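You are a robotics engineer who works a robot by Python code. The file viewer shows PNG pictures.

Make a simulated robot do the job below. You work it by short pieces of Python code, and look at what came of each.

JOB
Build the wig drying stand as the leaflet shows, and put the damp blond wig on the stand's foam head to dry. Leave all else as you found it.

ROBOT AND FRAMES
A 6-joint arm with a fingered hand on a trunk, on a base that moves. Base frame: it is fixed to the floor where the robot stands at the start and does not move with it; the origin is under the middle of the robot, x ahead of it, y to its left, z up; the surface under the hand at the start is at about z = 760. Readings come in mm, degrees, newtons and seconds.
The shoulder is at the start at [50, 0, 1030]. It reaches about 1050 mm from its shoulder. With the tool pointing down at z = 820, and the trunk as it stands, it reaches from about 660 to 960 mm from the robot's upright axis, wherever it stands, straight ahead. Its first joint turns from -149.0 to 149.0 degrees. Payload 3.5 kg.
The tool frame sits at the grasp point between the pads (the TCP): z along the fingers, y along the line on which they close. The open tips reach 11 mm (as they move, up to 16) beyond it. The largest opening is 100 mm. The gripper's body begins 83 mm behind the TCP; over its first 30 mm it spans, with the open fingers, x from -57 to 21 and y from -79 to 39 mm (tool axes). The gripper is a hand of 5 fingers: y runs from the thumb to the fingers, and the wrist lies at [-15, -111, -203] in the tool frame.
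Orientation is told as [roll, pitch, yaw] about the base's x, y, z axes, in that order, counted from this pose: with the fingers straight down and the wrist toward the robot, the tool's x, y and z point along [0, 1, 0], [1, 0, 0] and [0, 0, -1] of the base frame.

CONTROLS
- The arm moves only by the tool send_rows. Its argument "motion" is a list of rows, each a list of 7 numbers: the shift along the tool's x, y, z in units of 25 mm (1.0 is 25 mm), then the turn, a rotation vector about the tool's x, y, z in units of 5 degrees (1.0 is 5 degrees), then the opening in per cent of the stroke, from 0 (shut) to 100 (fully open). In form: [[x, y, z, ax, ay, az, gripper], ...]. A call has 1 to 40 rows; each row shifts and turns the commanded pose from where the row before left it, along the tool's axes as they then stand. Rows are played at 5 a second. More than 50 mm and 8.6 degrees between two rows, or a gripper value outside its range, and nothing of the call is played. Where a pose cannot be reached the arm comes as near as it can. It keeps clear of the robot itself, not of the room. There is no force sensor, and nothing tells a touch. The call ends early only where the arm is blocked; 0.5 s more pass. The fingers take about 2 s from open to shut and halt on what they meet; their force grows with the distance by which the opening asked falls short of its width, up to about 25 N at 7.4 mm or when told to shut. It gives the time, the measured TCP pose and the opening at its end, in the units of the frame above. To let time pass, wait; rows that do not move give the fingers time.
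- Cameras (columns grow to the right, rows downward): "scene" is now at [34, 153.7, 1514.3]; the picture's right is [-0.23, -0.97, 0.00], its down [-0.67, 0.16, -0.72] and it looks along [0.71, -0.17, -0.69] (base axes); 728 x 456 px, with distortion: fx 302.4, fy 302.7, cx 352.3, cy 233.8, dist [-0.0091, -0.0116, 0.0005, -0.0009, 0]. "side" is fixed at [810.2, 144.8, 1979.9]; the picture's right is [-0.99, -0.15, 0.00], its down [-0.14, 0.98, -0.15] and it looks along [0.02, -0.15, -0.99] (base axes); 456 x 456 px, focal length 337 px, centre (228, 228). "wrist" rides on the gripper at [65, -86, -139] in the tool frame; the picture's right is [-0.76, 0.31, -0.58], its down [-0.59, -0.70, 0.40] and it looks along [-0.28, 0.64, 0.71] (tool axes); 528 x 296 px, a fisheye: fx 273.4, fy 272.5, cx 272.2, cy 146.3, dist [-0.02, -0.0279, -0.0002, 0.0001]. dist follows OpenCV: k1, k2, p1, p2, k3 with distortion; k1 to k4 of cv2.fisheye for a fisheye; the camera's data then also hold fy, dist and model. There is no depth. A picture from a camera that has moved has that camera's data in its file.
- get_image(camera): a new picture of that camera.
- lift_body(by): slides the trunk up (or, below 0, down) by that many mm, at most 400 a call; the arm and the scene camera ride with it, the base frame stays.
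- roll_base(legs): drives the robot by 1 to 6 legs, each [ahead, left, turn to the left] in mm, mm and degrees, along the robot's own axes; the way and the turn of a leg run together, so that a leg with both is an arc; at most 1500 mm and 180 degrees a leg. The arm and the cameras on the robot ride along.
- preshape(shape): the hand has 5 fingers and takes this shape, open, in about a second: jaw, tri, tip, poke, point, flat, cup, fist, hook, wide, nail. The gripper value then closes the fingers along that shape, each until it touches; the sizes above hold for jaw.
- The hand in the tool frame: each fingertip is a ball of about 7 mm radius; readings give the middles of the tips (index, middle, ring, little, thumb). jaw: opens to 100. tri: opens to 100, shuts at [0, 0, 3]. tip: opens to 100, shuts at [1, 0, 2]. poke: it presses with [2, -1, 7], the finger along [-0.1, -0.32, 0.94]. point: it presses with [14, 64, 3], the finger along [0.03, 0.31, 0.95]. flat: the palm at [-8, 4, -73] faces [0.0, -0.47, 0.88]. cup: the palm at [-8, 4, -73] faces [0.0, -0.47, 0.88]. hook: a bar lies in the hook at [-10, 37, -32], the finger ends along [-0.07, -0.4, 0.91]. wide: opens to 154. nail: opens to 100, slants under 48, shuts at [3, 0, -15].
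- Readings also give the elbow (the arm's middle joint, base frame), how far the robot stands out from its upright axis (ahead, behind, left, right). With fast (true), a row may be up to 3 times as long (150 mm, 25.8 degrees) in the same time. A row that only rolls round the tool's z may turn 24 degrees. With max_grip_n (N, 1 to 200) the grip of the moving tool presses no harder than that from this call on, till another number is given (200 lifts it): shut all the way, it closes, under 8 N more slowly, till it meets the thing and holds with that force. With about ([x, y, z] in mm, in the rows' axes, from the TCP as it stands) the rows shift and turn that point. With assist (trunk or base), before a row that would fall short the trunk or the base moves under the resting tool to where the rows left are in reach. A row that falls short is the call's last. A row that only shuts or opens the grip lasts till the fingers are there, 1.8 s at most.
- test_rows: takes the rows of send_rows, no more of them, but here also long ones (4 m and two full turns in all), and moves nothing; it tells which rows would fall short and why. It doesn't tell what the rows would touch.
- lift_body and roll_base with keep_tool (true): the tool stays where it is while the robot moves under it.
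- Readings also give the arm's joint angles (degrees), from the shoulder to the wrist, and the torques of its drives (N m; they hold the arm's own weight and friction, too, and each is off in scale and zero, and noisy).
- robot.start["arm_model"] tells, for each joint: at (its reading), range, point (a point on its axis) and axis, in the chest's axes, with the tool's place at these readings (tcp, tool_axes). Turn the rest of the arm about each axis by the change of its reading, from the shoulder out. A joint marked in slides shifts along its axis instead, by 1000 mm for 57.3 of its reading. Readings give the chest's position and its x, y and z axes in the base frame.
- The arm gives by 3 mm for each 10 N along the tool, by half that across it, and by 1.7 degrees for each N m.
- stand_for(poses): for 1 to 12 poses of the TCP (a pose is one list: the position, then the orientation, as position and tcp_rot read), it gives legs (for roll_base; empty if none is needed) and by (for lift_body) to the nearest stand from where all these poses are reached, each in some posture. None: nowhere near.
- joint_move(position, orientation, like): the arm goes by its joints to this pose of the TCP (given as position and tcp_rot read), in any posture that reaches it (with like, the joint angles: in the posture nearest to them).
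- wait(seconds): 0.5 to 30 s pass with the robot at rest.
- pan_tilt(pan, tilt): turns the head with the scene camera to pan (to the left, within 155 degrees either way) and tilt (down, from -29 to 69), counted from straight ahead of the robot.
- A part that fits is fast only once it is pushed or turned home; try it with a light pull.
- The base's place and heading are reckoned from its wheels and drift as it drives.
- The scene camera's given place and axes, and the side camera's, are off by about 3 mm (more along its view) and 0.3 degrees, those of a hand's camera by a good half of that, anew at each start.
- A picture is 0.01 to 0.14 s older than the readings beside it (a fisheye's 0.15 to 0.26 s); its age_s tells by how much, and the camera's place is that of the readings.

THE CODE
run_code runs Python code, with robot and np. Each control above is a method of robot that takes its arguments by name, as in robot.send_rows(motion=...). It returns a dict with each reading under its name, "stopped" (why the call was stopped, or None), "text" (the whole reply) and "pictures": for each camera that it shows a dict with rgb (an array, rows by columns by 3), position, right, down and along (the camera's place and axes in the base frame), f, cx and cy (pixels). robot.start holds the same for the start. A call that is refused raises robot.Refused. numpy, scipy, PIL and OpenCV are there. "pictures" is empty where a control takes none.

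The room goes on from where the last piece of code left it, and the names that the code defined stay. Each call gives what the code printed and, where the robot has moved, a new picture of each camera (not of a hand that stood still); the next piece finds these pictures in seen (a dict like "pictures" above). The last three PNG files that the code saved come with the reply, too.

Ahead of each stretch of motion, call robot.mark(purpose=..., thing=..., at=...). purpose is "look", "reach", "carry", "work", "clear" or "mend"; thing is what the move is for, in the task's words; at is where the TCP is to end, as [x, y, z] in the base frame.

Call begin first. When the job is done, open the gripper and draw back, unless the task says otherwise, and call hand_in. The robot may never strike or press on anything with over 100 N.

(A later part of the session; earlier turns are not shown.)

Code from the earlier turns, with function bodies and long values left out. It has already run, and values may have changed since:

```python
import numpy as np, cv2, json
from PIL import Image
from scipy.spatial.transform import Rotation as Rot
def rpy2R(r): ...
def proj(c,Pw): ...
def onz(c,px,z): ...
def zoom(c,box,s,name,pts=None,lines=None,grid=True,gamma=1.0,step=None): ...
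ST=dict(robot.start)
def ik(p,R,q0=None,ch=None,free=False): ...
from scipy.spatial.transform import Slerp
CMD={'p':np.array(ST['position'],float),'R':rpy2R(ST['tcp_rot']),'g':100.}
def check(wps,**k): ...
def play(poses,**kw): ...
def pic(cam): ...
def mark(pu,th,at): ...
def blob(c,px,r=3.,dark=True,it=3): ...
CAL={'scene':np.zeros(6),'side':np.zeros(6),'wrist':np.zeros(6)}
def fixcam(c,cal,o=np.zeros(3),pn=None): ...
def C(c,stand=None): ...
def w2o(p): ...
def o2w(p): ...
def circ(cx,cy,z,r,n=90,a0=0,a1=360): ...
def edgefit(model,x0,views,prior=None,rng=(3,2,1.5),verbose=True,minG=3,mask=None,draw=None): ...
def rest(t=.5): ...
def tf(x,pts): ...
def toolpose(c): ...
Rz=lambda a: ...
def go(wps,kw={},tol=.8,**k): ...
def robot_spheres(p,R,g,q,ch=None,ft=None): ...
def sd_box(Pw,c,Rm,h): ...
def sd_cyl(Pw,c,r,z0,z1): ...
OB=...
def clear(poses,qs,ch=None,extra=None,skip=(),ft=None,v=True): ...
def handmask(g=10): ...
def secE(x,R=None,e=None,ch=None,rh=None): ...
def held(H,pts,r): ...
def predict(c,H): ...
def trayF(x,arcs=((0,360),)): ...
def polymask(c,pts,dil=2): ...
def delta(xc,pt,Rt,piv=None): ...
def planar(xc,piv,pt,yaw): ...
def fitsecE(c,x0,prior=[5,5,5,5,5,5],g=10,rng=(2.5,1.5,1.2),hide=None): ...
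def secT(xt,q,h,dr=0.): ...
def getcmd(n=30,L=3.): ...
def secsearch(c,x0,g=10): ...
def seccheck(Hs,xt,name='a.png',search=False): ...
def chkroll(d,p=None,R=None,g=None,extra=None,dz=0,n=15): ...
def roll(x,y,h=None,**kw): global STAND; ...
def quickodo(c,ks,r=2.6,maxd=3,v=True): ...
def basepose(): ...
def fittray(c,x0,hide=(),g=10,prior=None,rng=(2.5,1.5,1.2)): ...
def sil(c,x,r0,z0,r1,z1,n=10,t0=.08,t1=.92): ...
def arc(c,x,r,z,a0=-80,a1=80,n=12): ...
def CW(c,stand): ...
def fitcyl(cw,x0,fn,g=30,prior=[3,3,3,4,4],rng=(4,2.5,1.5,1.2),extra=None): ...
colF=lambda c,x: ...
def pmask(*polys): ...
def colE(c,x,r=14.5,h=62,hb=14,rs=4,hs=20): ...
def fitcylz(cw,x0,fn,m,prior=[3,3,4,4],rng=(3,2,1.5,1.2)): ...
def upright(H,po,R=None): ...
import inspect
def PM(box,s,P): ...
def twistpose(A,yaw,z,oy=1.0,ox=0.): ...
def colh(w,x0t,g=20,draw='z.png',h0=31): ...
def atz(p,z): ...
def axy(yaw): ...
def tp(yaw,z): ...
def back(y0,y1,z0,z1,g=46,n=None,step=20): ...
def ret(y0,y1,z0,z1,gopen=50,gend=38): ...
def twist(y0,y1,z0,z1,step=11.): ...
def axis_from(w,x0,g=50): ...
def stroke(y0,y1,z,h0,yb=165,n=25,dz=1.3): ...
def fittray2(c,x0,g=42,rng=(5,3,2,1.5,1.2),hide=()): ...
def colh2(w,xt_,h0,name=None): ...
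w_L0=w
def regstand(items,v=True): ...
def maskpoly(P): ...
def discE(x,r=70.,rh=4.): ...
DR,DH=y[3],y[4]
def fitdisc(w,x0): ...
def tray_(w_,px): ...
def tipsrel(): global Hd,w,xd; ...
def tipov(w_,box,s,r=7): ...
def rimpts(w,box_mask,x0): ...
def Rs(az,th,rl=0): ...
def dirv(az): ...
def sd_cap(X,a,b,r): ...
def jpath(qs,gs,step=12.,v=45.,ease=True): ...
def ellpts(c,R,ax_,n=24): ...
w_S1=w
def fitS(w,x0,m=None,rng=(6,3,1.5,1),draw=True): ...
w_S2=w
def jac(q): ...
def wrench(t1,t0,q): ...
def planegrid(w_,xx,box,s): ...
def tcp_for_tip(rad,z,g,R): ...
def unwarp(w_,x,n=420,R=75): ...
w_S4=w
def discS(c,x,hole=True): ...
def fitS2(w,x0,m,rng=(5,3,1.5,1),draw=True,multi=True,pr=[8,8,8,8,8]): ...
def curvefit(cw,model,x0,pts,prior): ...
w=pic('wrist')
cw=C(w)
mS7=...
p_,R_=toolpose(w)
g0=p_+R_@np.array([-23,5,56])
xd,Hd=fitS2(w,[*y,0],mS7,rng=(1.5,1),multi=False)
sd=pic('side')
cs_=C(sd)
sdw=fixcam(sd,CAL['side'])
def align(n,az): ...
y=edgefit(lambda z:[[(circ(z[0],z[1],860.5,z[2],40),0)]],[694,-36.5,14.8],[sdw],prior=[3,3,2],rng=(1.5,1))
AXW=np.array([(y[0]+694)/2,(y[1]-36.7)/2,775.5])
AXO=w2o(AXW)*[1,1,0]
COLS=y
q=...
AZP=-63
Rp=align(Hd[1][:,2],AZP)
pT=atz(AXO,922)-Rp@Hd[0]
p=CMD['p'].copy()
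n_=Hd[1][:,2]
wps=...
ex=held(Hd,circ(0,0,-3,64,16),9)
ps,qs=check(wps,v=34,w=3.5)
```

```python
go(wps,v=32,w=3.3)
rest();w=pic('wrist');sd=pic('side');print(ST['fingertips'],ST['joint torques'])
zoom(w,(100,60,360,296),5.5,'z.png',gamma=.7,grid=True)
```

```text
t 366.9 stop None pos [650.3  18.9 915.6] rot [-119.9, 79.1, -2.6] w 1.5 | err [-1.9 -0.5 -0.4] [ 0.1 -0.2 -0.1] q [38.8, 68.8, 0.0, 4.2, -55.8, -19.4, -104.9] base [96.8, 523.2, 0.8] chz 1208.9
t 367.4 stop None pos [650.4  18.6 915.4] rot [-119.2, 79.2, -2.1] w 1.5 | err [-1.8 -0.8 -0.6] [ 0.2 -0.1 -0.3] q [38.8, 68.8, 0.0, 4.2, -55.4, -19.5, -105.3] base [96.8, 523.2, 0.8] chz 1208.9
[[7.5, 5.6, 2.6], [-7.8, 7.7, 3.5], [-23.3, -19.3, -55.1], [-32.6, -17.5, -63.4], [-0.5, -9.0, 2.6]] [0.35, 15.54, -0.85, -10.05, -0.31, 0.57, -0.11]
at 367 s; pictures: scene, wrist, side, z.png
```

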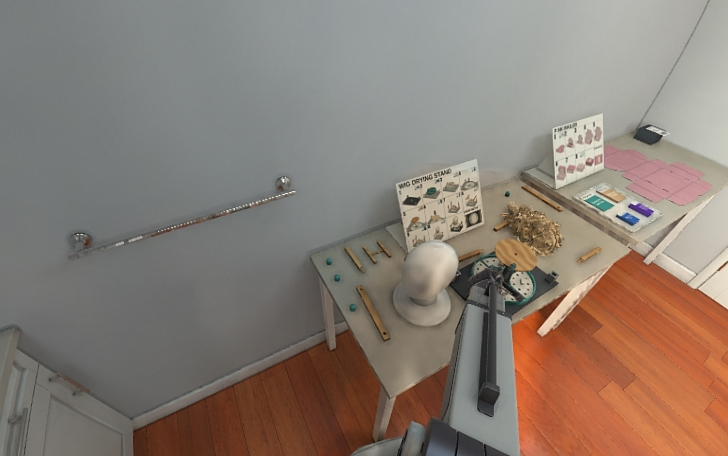

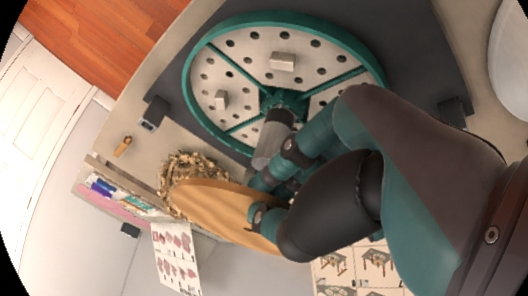

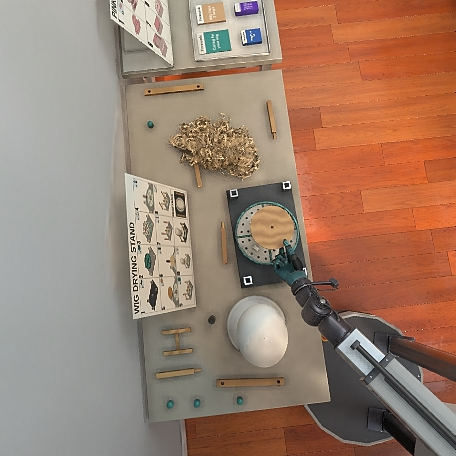

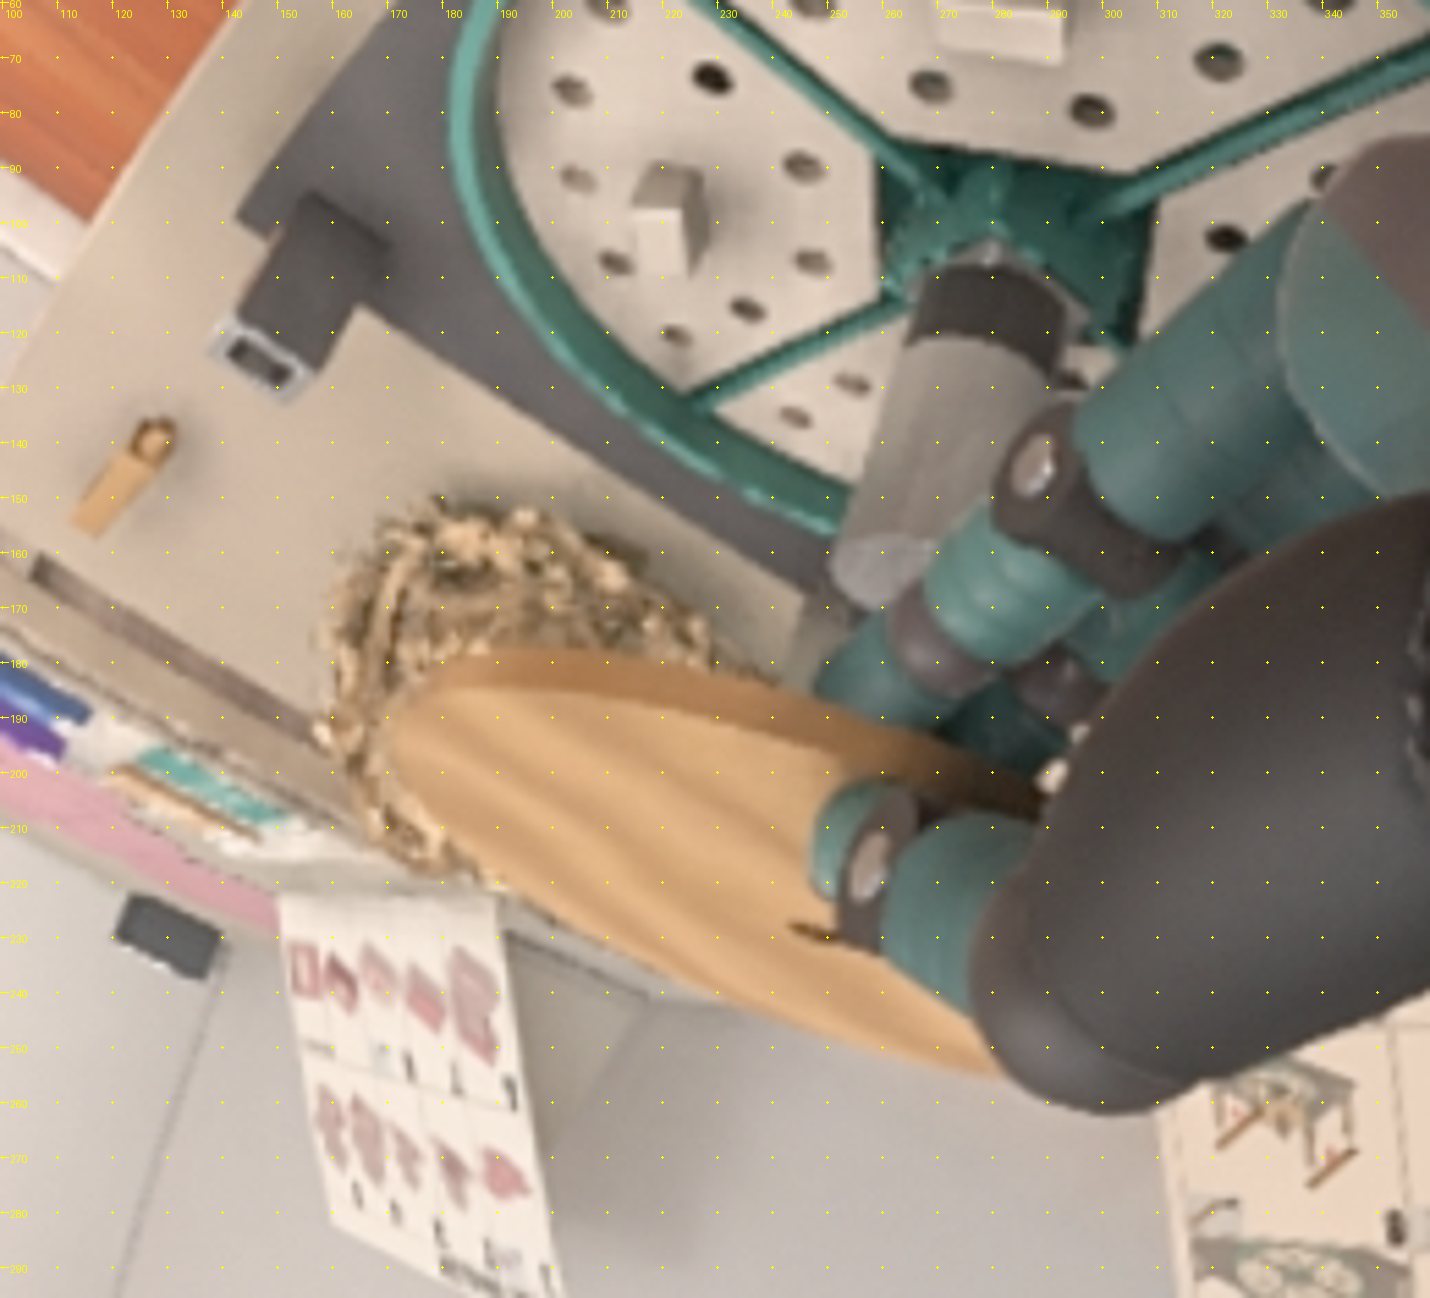

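```python
def discoff(w,sd,Hd,xt0,draw=True):
    cw=C(w);x0=predict(w,Hd)
    xd_,H=fitS2(w,x0,mS7,rng=(3,1.5,1),multi=False,draw=False,pr=[3,3,3,3,3])
    xt_=fittray2(cw,xt0,g=5,hide=[tf(xd_,circ(0,0,-3,DR+5,30))])
    sdw=fixcam(sd,CAL['side']);zd=xd_[2]-xt_[2]+775.5
    y=edgefit(lambda z:[[(tf([z[0],z[1],zd,xd_[3],xd_[4],0],circ(0,0,-1.5,z[2],90)),0)]],[*(AXW[:2]+(xd_-xt_)[:2]),DR],[sdw],prior=[8,8,2],rng=(2,1.5,1),mask=[polymask(sdw,o2w(robot_spheres(np.array(ST['position']),rpy2R(ST['tcp_rot']),5,np.array(ST['joint angles']))[:,:3]))[:456,:456] if False else None])
    hq=proj(sdw,[[y[0],y[1],zd]])[0];hh=onz(sdw,blob(sd,hq,2.4,it=5),zd-1.5)
    print('wrist: disc-axis',(xd_-xt_)[:3].round(2).tolist(),'tilt',xd_[3:5].round(1),'| side rim',(y[:2]-COLS[:2]).round(2).tolist(),'hole',(hh[:2]-COLS[:2]).round(2).tolist())
    if draw:
        i0=zoom(cw,(160,60,340,270),4.5,None,gamma=.7,grid=False,lines=[e[0] for e in discS(cw,xd_)]+[e[0] for e in colF(cw,[xt_[0],xt_[1],xt_[2]+25.6,0,0,0])])
        i1=zoom(sdw,(hq[0]-28,hq[1]-28,hq[0]+28,hq[1]+28),14,None,grid=False,lines=[circ(y[0],y[1],zd,DR,60)])
        im=Image.new('RGB',(i0.width+i1.width,i0.height));im.paste(i0,(0,0));im.paste(i1,(i0.width,0));im.save('z.png')
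    return xd_,H,xt_,y[:2]-COLS[:2],hh[:2]-COLS[:2]
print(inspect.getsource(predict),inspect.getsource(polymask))
xd,Hd2,xt,ds,dh=discoff(w,sd,Hd,[*AXO[:2],776,0,0,16.5])
```

```text
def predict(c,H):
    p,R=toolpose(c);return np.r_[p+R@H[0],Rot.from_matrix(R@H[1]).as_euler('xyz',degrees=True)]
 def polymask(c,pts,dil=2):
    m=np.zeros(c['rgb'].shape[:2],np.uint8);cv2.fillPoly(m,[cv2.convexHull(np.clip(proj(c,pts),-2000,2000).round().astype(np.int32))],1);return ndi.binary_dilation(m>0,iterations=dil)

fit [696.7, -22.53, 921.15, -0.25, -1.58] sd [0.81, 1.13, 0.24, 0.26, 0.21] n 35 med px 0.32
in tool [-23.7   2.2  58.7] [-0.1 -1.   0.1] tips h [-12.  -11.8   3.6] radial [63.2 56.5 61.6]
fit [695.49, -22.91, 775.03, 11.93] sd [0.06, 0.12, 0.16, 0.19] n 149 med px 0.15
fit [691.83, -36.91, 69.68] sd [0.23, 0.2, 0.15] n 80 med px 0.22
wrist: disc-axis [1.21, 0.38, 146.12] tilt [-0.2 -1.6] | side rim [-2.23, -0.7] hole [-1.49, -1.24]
at 367 s; pictures: z.png
```

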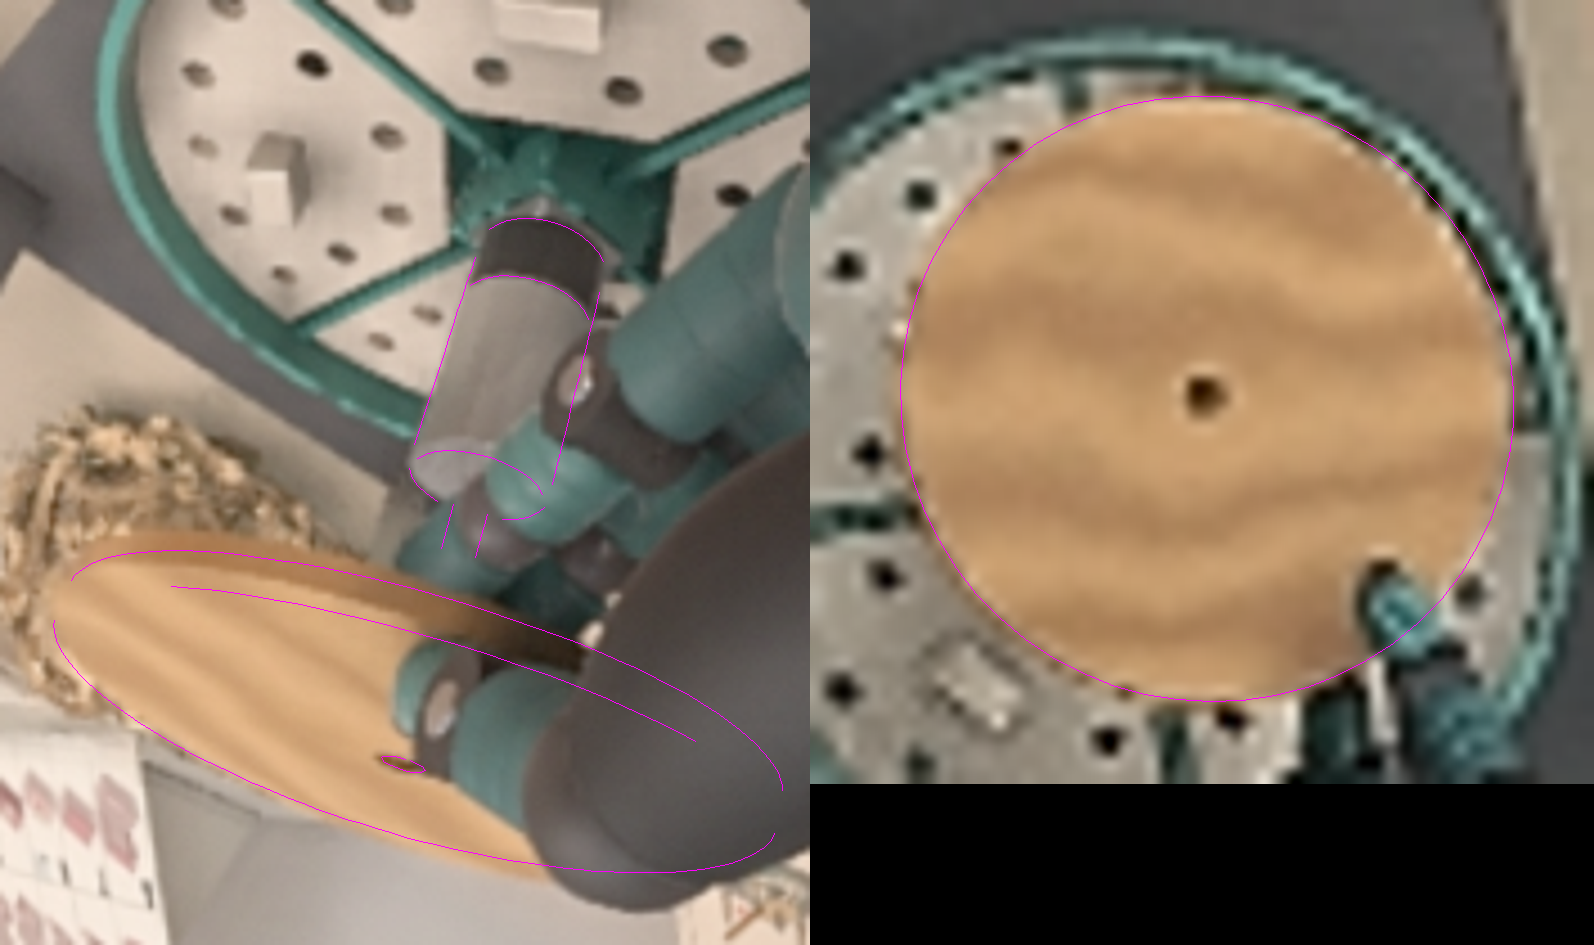

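```python
w_S9=w;sd_9=sd;cw=C(w)
y=curvefit(cw,lambda z:discS(cw,[*z,0])+[np.array([z[:3]])],xd[:5],[(0,[(169.5,196),(180,211),(200,226.5),(220,237),(240,245.5),(260,251.5),(276,255)]),(1,[(185,178),(200,177.5),(220,180.5),(240,185)]),(2,[(200,185),(220,188.3),(240,194)]),(4,[(248,229.5)])],[15,15,15,15,15])
xd,Hd=fitS2(w,[*y,0],mS7,rng=(1.5,1),multi=False)
xd,Hd,xt,ds,dh=discoff(w,sd,Hd,[*xt[:5],16.5])
```

```text
curvefit [691.6 -20.1 923.3   1.1  -4.2] [ 0.3  0.3  0.2  0.   0.3  0.   0.1  0.1  0.2  0.7  0.6  0.5  0.5  0.  -0.4  0.5]
fit [692.42, -21.1, 922.45, 1.07, -4.05] sd [0.54, 0.62, 0.21, 0.11, 0.11] n 78 med px 0.21
in tool [-20.9   0.1  55.6] [-0.1 -1.   0.1] tips h [-12.1 -12.7   3.1] radial [59.1 52.7 57.4]
fit [692.12, -20.88, 922.53, 1.08, -4.0] sd [0.51, 0.59, 0.2, 0.1, 0.11] n 79 med px 0.20
in tool [-20.7  -0.   55.3] [-0.1 -1.   0.1] tips h [-12.3 -12.8   3. ] radial [58.8 52.4 57.1]
fit [695.49, -22.92, 775.02, 11.93] sd [0.06, 0.12, 0.16, 0.19] n 149 med px 0.15
fit [691.76, -36.84, 69.99] sd [0.21, 0.19, 0.14] n 77 med px 0.14
wrist: disc-axis [-3.37, 2.04, 147.51] tilt [ 1.1 -4. ] | side rim [-2.29, -0.63] hole [-1.34, -1.0]
at 367 s; pictures: z.png
```

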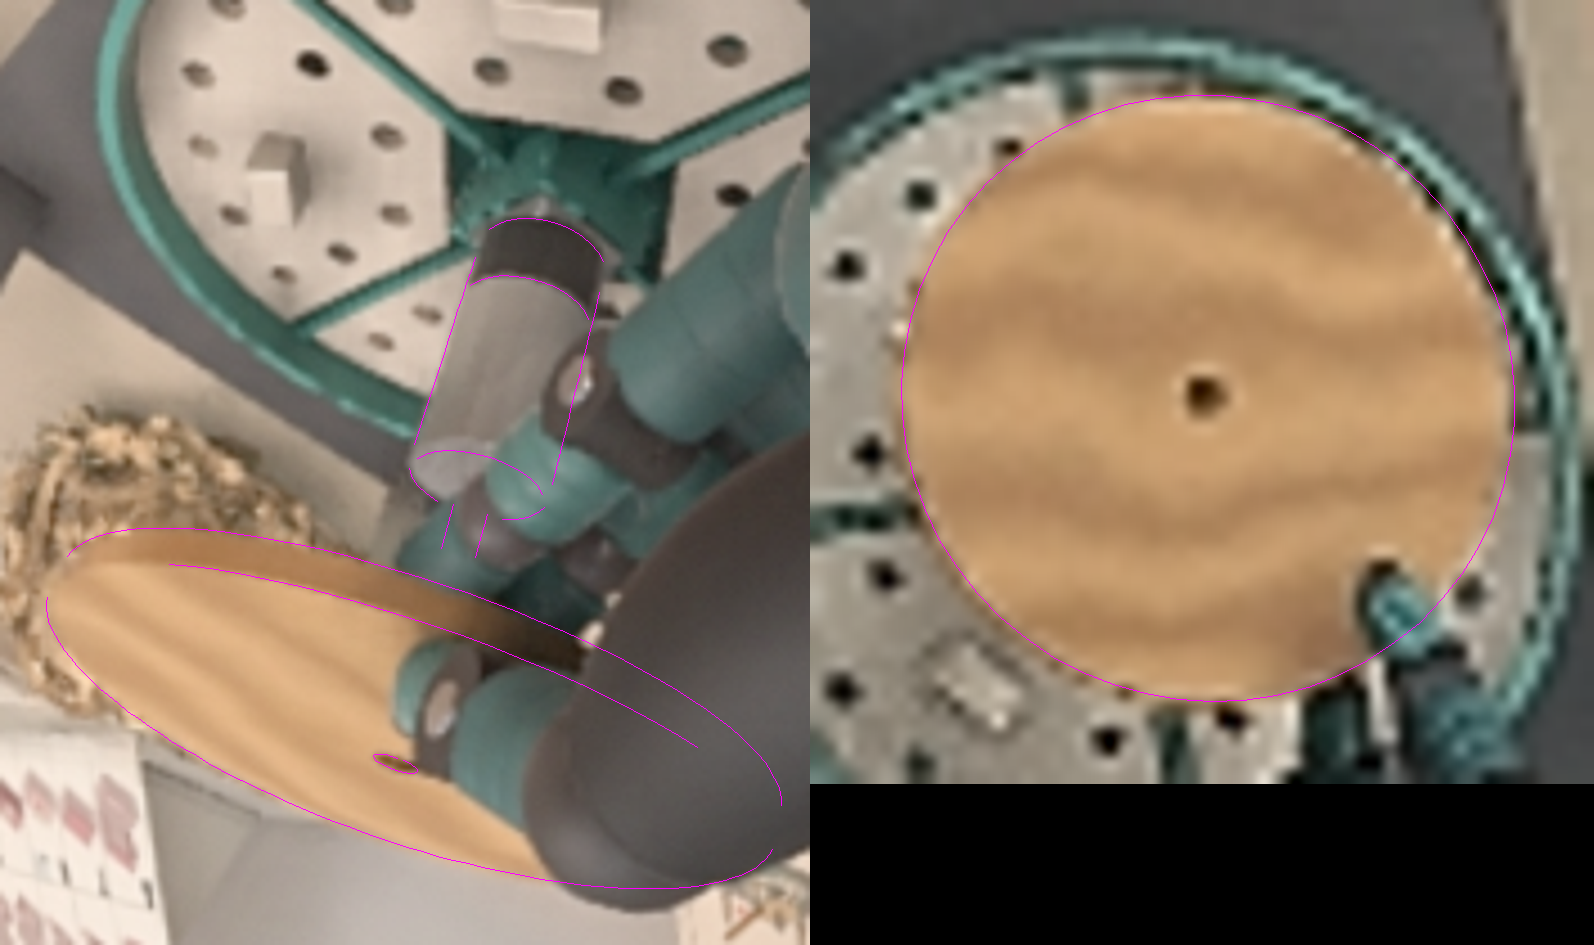

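```python
def move_held(H,dpos,Rnew):
    """new TCP such that the held thing's origin shifts by dpos while the tool takes Rnew"""
    return CMD['p']+CMD['R']@H[0]+np.array(dpos)-Rnew@H[0]
Rp=align(Hd[1][:,2],AZP)
Hm=(Hd[0]+np.array([-1.0,1.3,2.3]),Hd[1])
p1=move_held(Hm,[1.6,.3,-32.5],Rp)
go([(p1,Rp,0)],v=9,w=1.5)
rest();w=pic('wrist');sd=pic('side');print(ST['fingertips'],ST['joint torques'])
xd,Hd,xt,ds,dh=discoff(w,sd,Hd,[*xt[:5],16.5])
```

```text
t 368.8 stop None pos [652.9  18.6 888.8] rot [-128.5, 82.7, -11.3] w 0.1 | err [-0.7 -1.3  2.8] [ 0.  -0.4 -0. ] q [38.1, 66.5, 0.0, 5.1, -60.4, -21.1, -102.7] base [96.8, 523.2, 0.8] chz 1208.9
t 369.3 stop None pos [652.8  18.6 888.7] rot [-128.4, 82.8, -11.1] w 0.4 | err [-0.8 -1.3  2.7] [ 0.  -0.3  0.1] q [38.1, 66.5, 0.0, 5.1, -60.3, -21.1, -102.8] base [96.8, 523.2, 0.8] chz 1208.9
[[9.3, 5.7, 2.7], [-7.5, 7.2, 3.8], [-23.3, -19.3, -55.1], [-32.6, -17.5, -63.4], [0.9, -9.1, 1.8]] [0.38, 15.48, -0.92, -11.1, -0.43, 0.45, -0.08]
fit [697.36, -22.53, 893.79, 0.78, -2.94] sd [0.48, 0.63, 0.23, 0.09, 0.09] n 85 med px 0.17
in tool [-21.2  -0.1  58.4] [-0.  -1.   0.1] tips h [-10.9 -11.6   4.2] radial [62.8 55.5 61.2]
fit [696.98, -21.83, 777.39, 11.85] sd [0.08, 0.2, 0.21, 0.2] n 137 med px 0.22
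fit [692.85, -36.99, 70.01] sd [0.2, 0.2, 0.14] n 78 med px 0.16
wrist: disc-axis [0.38, -0.7, 116.4] tilt [ 0.8 -2.9] | side rim [-1.2, -0.78] hole [-2.44, -2.73]
at 369 s; pictures: scene, wrist, side, z.png
```

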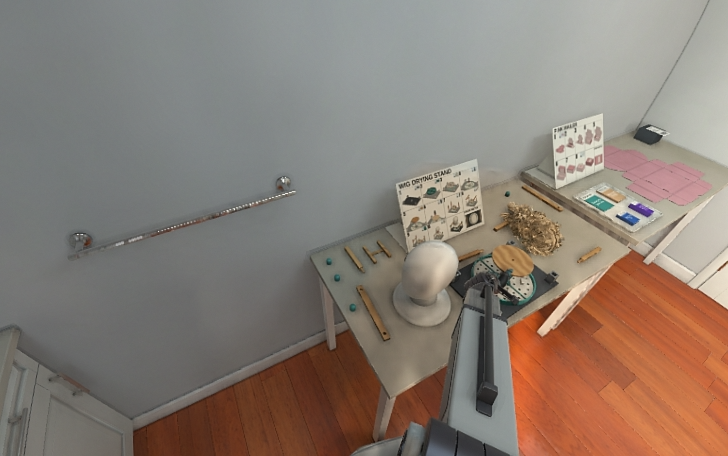

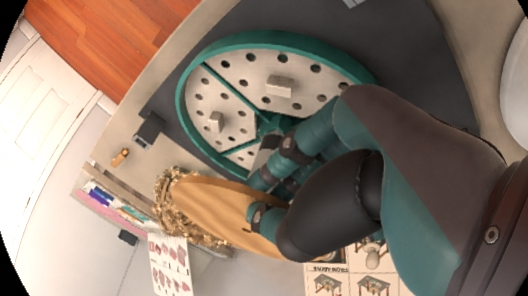

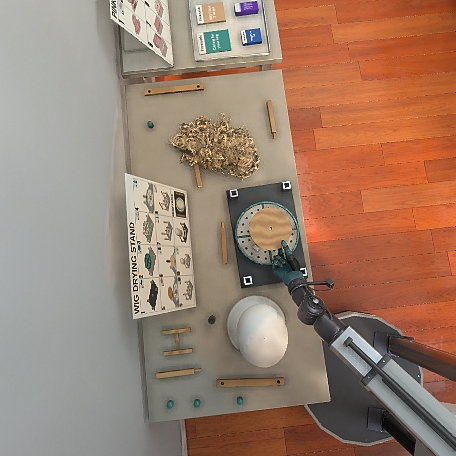

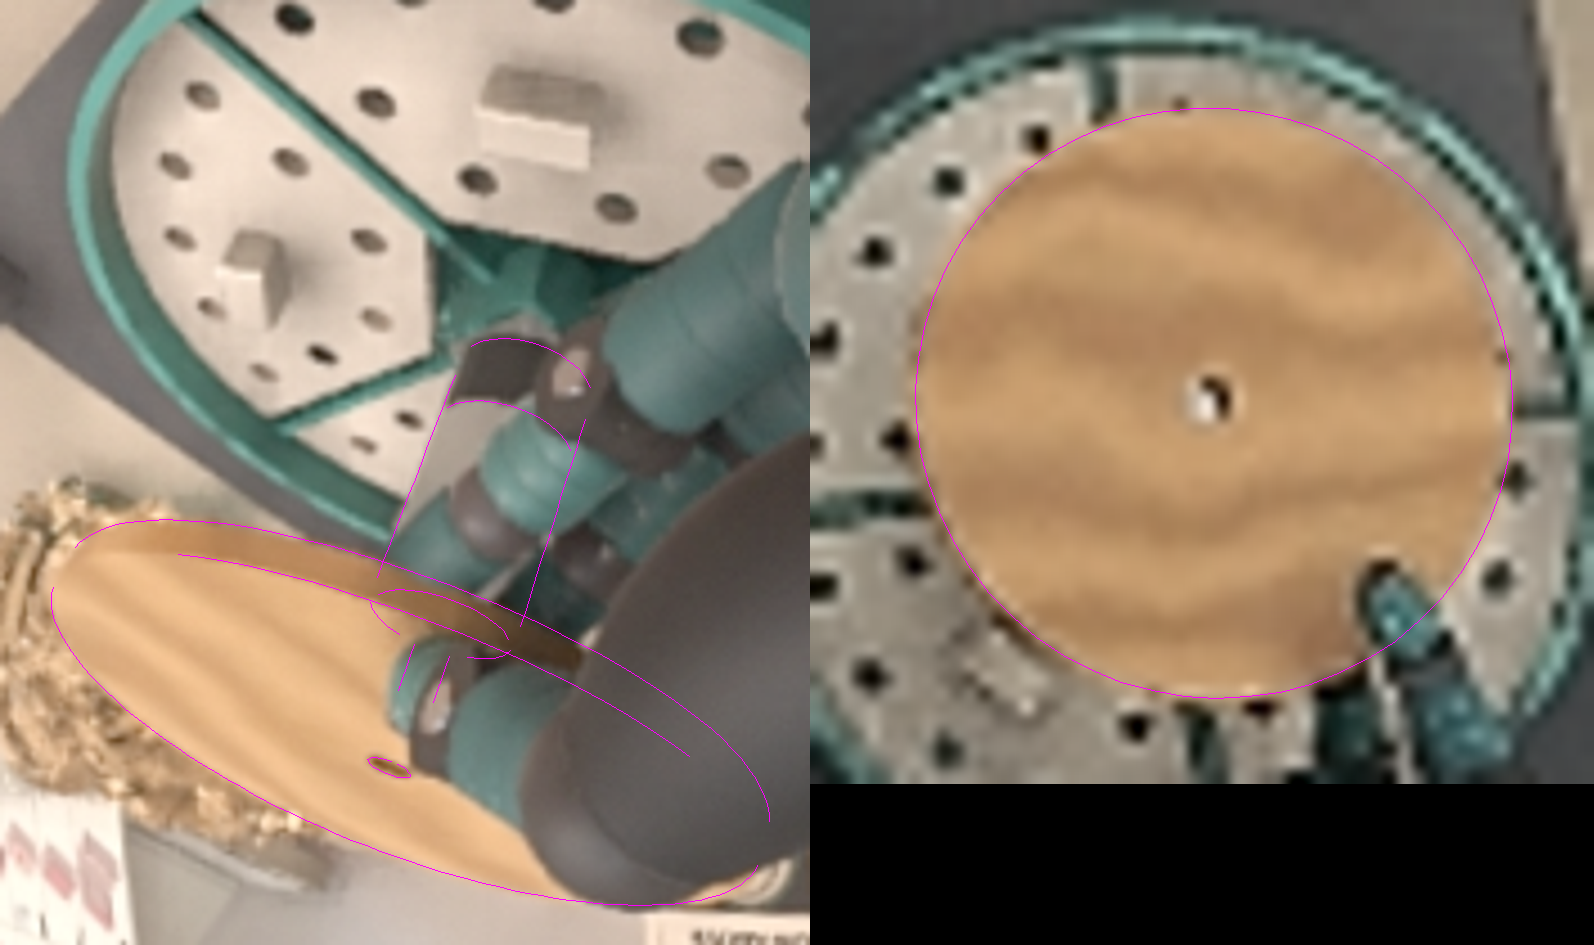

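```python
Rp=align(Hd[1][:,2],AZP)
p1=move_held(Hd,[.6,.8,-3],Rp)
play([(CMD['p']+(p1-CMD['p'])*.5,Slerp([0,1],Rot.from_matrix([CMD['R'],Rp]))(.5).as_matrix(),0),(p1,Rp,0)]+[(p1-[0,0,z],Rp,0) for z in (1.5,3.5,5.5,7.5,9.5,11)])
rest();w=pic('wrist');sd=pic('side');print(ST['fingertips'],ST['joint torques'])
xd,Hd,xt,ds,dh=discoff(w,sd,Hd,[*xt[:5],16.5])
```

```text
t 371.1 stop None pos [653.6  20.1 874. ] rot [-143.1, 85.4, -26.1] w 0.4 | err [-0.5 -0.6  0.5] [ 0.2 -0.  -0.1] q [37.5, 65.9, 0.0, 5.5, -61.3, -23.3, -103.6] base [96.8, 523.2, 0.8] chz 1208.9
t 371.6 stop None pos [653.6  20.1 874.2] rot [-142.7, 85.4, -25.7] w 0.4 | err [-0.5 -0.6  0.7] [ 0.2 -0.  -0.1] q [37.5, 65.9, 0.0, 5.5, -61.2, -23.3, -103.6] base [96.8, 523.2, 0.8] chz 1208.9
[[9.3, 5.7, 2.7], [-7.5, 7.2, 3.8], [-23.3, -19.3, -55.1], [-32.6, -17.5, -63.4], [0.9, -9.1, 1.8]] [0.37, 15.64, -0.9, -11.26, -0.43, 0.41, -0.08]
fit [693.46, -18.38, 880.65, 0.44, 0.36] sd [0.52, 0.7, 0.28, 0.09, 0.11] n 79 med px 0.20
in tool [-20.2  -2.4  52.7] [-0.1 -1.   0.1] tips h [-13.2 -13.8   1.9] radial [57.1 49.6 55.5]
fit [696.38, -22.93, 776.01, 17.4] sd [0.08, 0.19, 0.19, 0.11] n 129 med px 0.15
fit [693.75, -36.67, 69.69] sd [0.2, 0.21, 0.14] n 76 med px 0.11
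wrist: disc-axis [-2.92, 4.55, 104.64] tilt [0.4 0.4] | side rim [-0.3, -0.46] hole [0.3, 3.92]
at 372 s; pictures: scene, wrist, side, z.png
```

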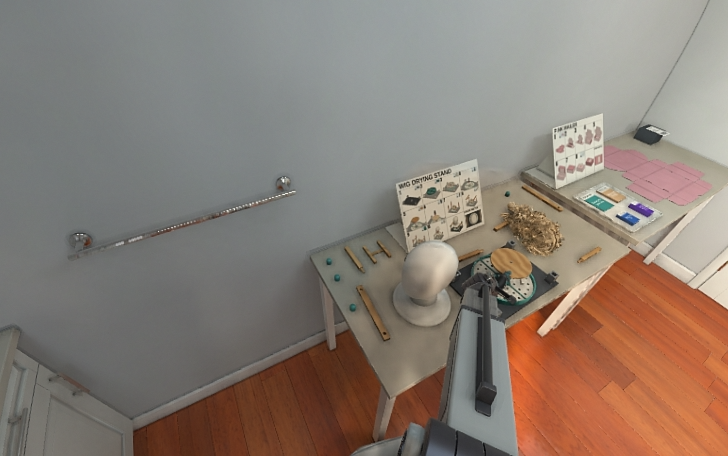

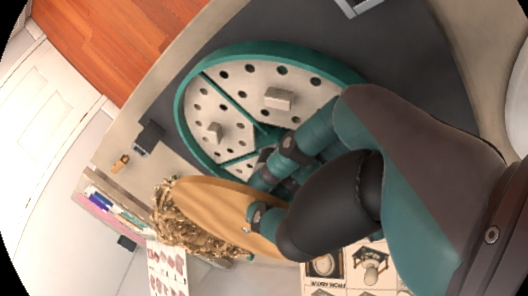

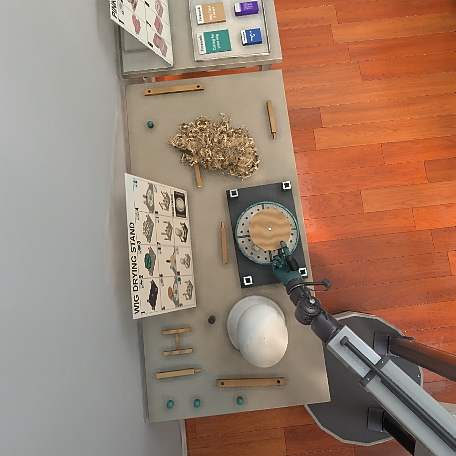

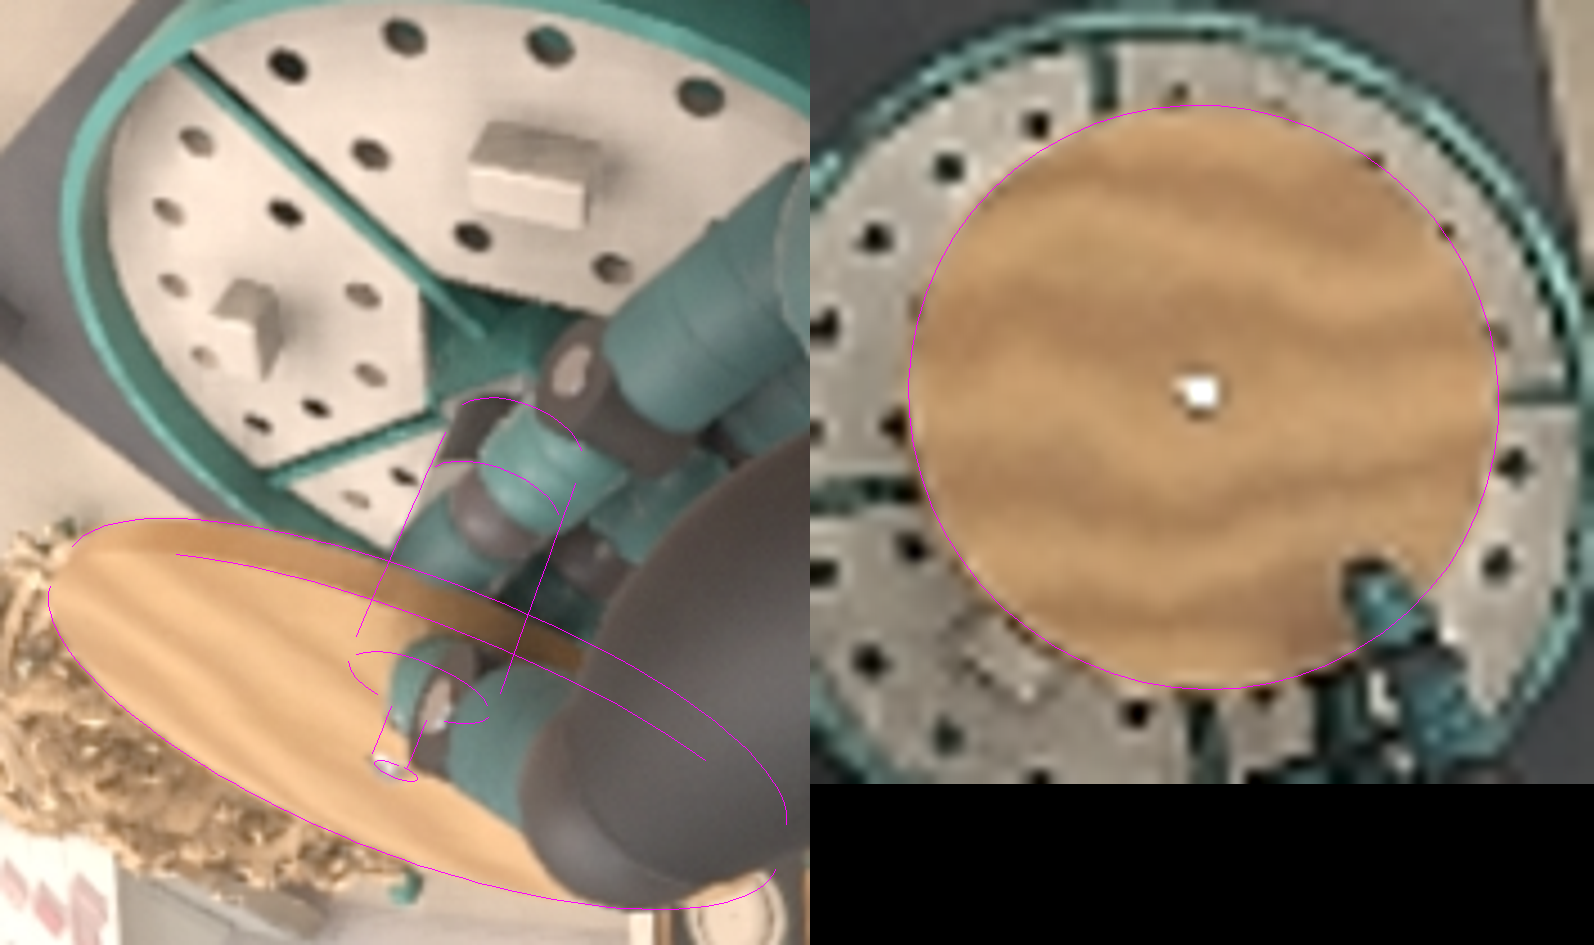

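```python
p=CMD['p'].copy()
play([(p-[0,0,z],Rp,0) for z in (2,4.5,7,9,10.5,11.3)])
print(ST['joint torques'],ST['fingertips'])
rest();w=pic('wrist');sd=pic('side');zoom(w,(160,120,340,280),7,'z.png',gamma=.7,grid=True)
```

```text
t 373.0 stop None pos [652.9  20.1 862.9] rot [-142.6, 85.4, -25.6] w 0.4 | err [-1.2 -0.6  0.7] [ 0.2 -0.  -0.1] q [37.4, 64.8, 0.0, 5.8, -63.6, -22.9, -100.9] base [96.8, 523.2, 0.8] chz 1208.9
[0.14, 15.16, -0.84, -11.96, -0.45, 0.37, -0.09] [[9.3, 5.7, 2.7], [-7.5, 7.2, 3.8], [-23.3, -19.3, -55.1], [-32.6, -17.5, -63.4], [0.9, -9.1, 1.8]]
t 373.5 stop None pos [652.8  20.2 862.9] rot [-142.7, 85.4, -25.7] w 0.4 | err [-1.3 -0.5  0.7] [ 0.2 -0.  -0.1] q [37.4, 64.8, 0.0, 5.8, -63.5, -22.9, -101.0] base [96.8, 523.2, 0.8] chz 1208.9
at 374 s; pictures: scene, wrist, side, z.png
```

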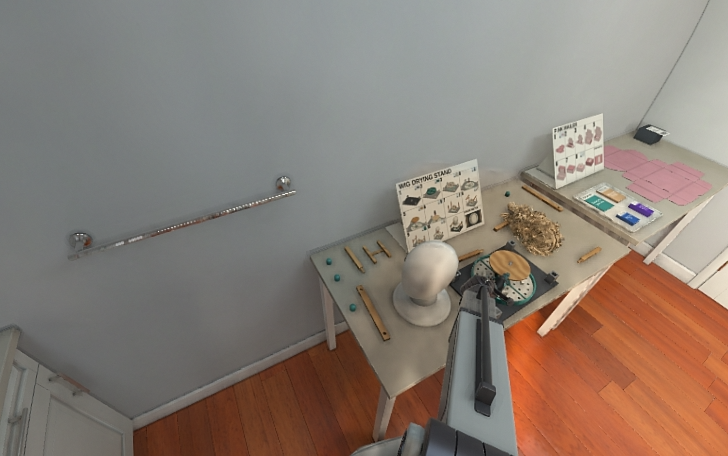

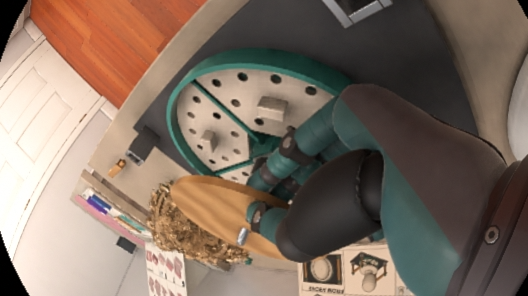

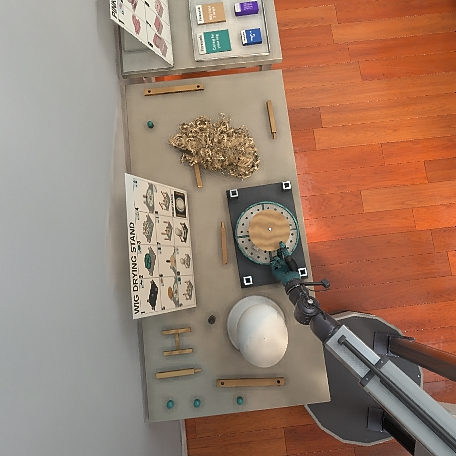

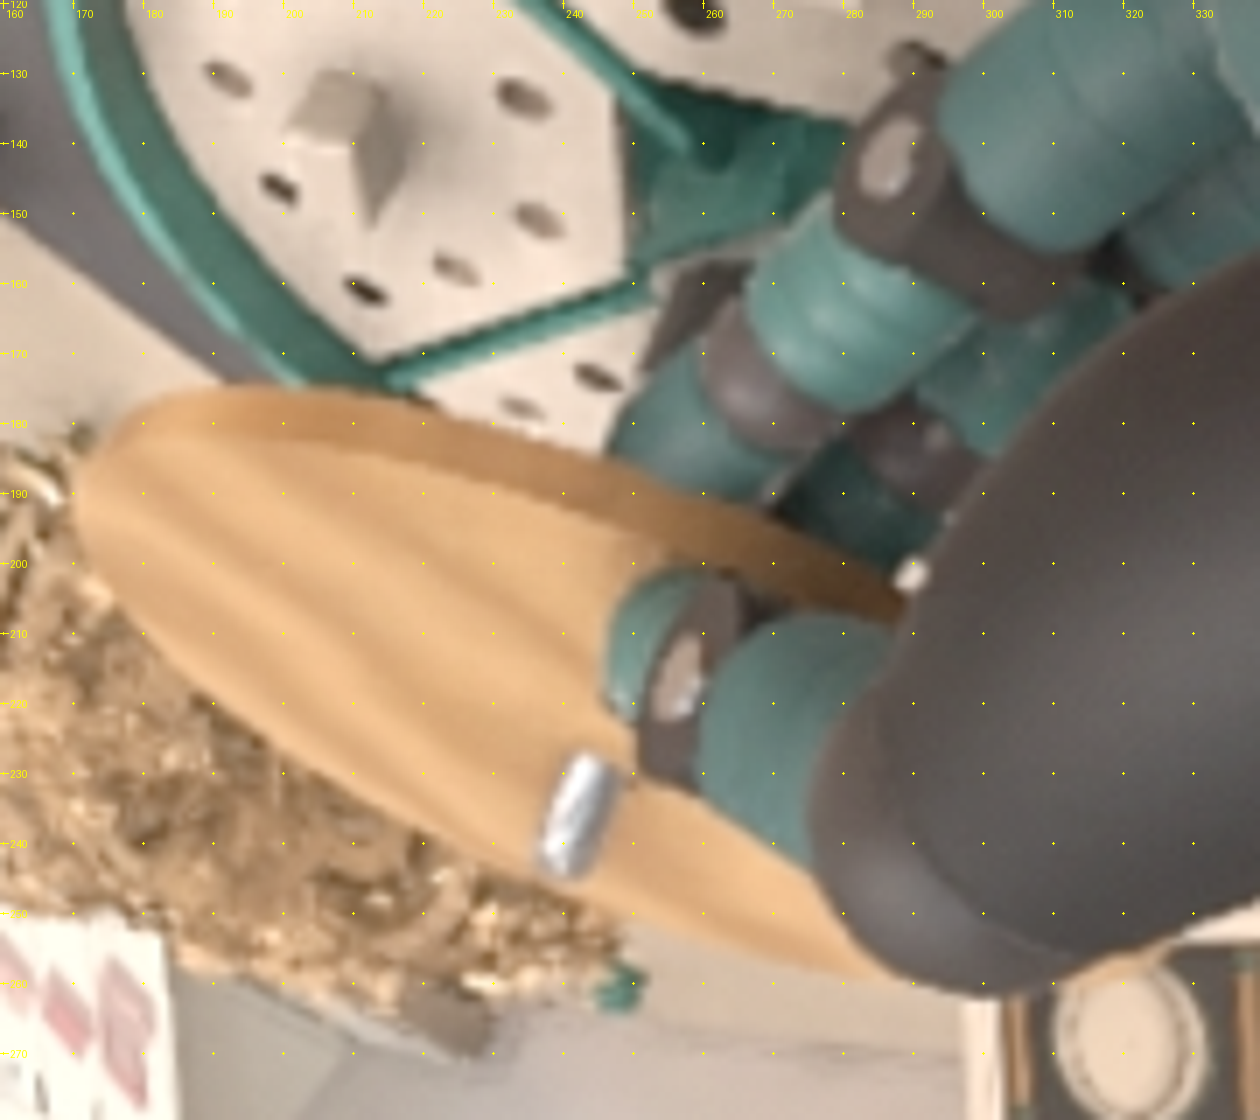

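```python
p=CMD['p'].copy();dz_=dirv(AZP)
mark('clear','wooden disc',p-dz_*30)
play([(p,Rp,12),(p,Rp,22),(p-dz_*3,Rp,24),(p-dz_*12,Rp,24),(p-dz_*24+[0,0,2],Rp,24),(p-dz_*31+[0,0,8],Rp,24),(p-dz_*33+[0,0,18],Rp,24),(p-dz_*33+[0,0,26],Rp,24)])
rest();w=pic('wrist');w_D=w;cw=C(w)
zoom(w,(150,90,340,280),6.5,'z.png',gamma=.7,grid=True)
I=[]
for w_ in (w_L0,w_S1,w_S2,w_S4):
    cw_=C(w_);P=np.array([845,308,800.]);q=proj(cw_,[P])[0];hw=60*273/np.linalg.norm(P-cw_['position'])
    I.append(zoom(cw_,(q[0]-hw,q[1]-hw,q[0]+hw,q[1]+hw),450/(2*hw),None,gamma=.4,step=10))
im=Image.new('RGB',(1850,470))
for k,a_ in enumerate(I):im.paste(a_,(460*k,0))
im.save('z2.png')
```

```text
t 376.8 stop None pos [637.5  50.2 889.1] rot [-142.6, 85.4, -25.6] w 19.9 | err [-1.6  0.   0.9] [ 0.2 -0.  -0.1] q [35.7, 65.8, 0.0, 3.6, -62.3, -24.7, -101.6] base [96.8, 523.2, 0.8] chz 1208.9
t 377.3 stop None pos [637.6  50.  889.3] rot [-143.0, 85.4, -25.9] w 19.9 | err [-1.5 -0.2  1.1] [ 0.2 -0.   0. ] q [35.7, 65.8, 0.0, 3.6, -62.4, -24.7, -101.5] base [96.8, 523.2, 0.8] chz 1208.9
at 377 s; pictures: scene, wrist, side, z.png, z2.png
```

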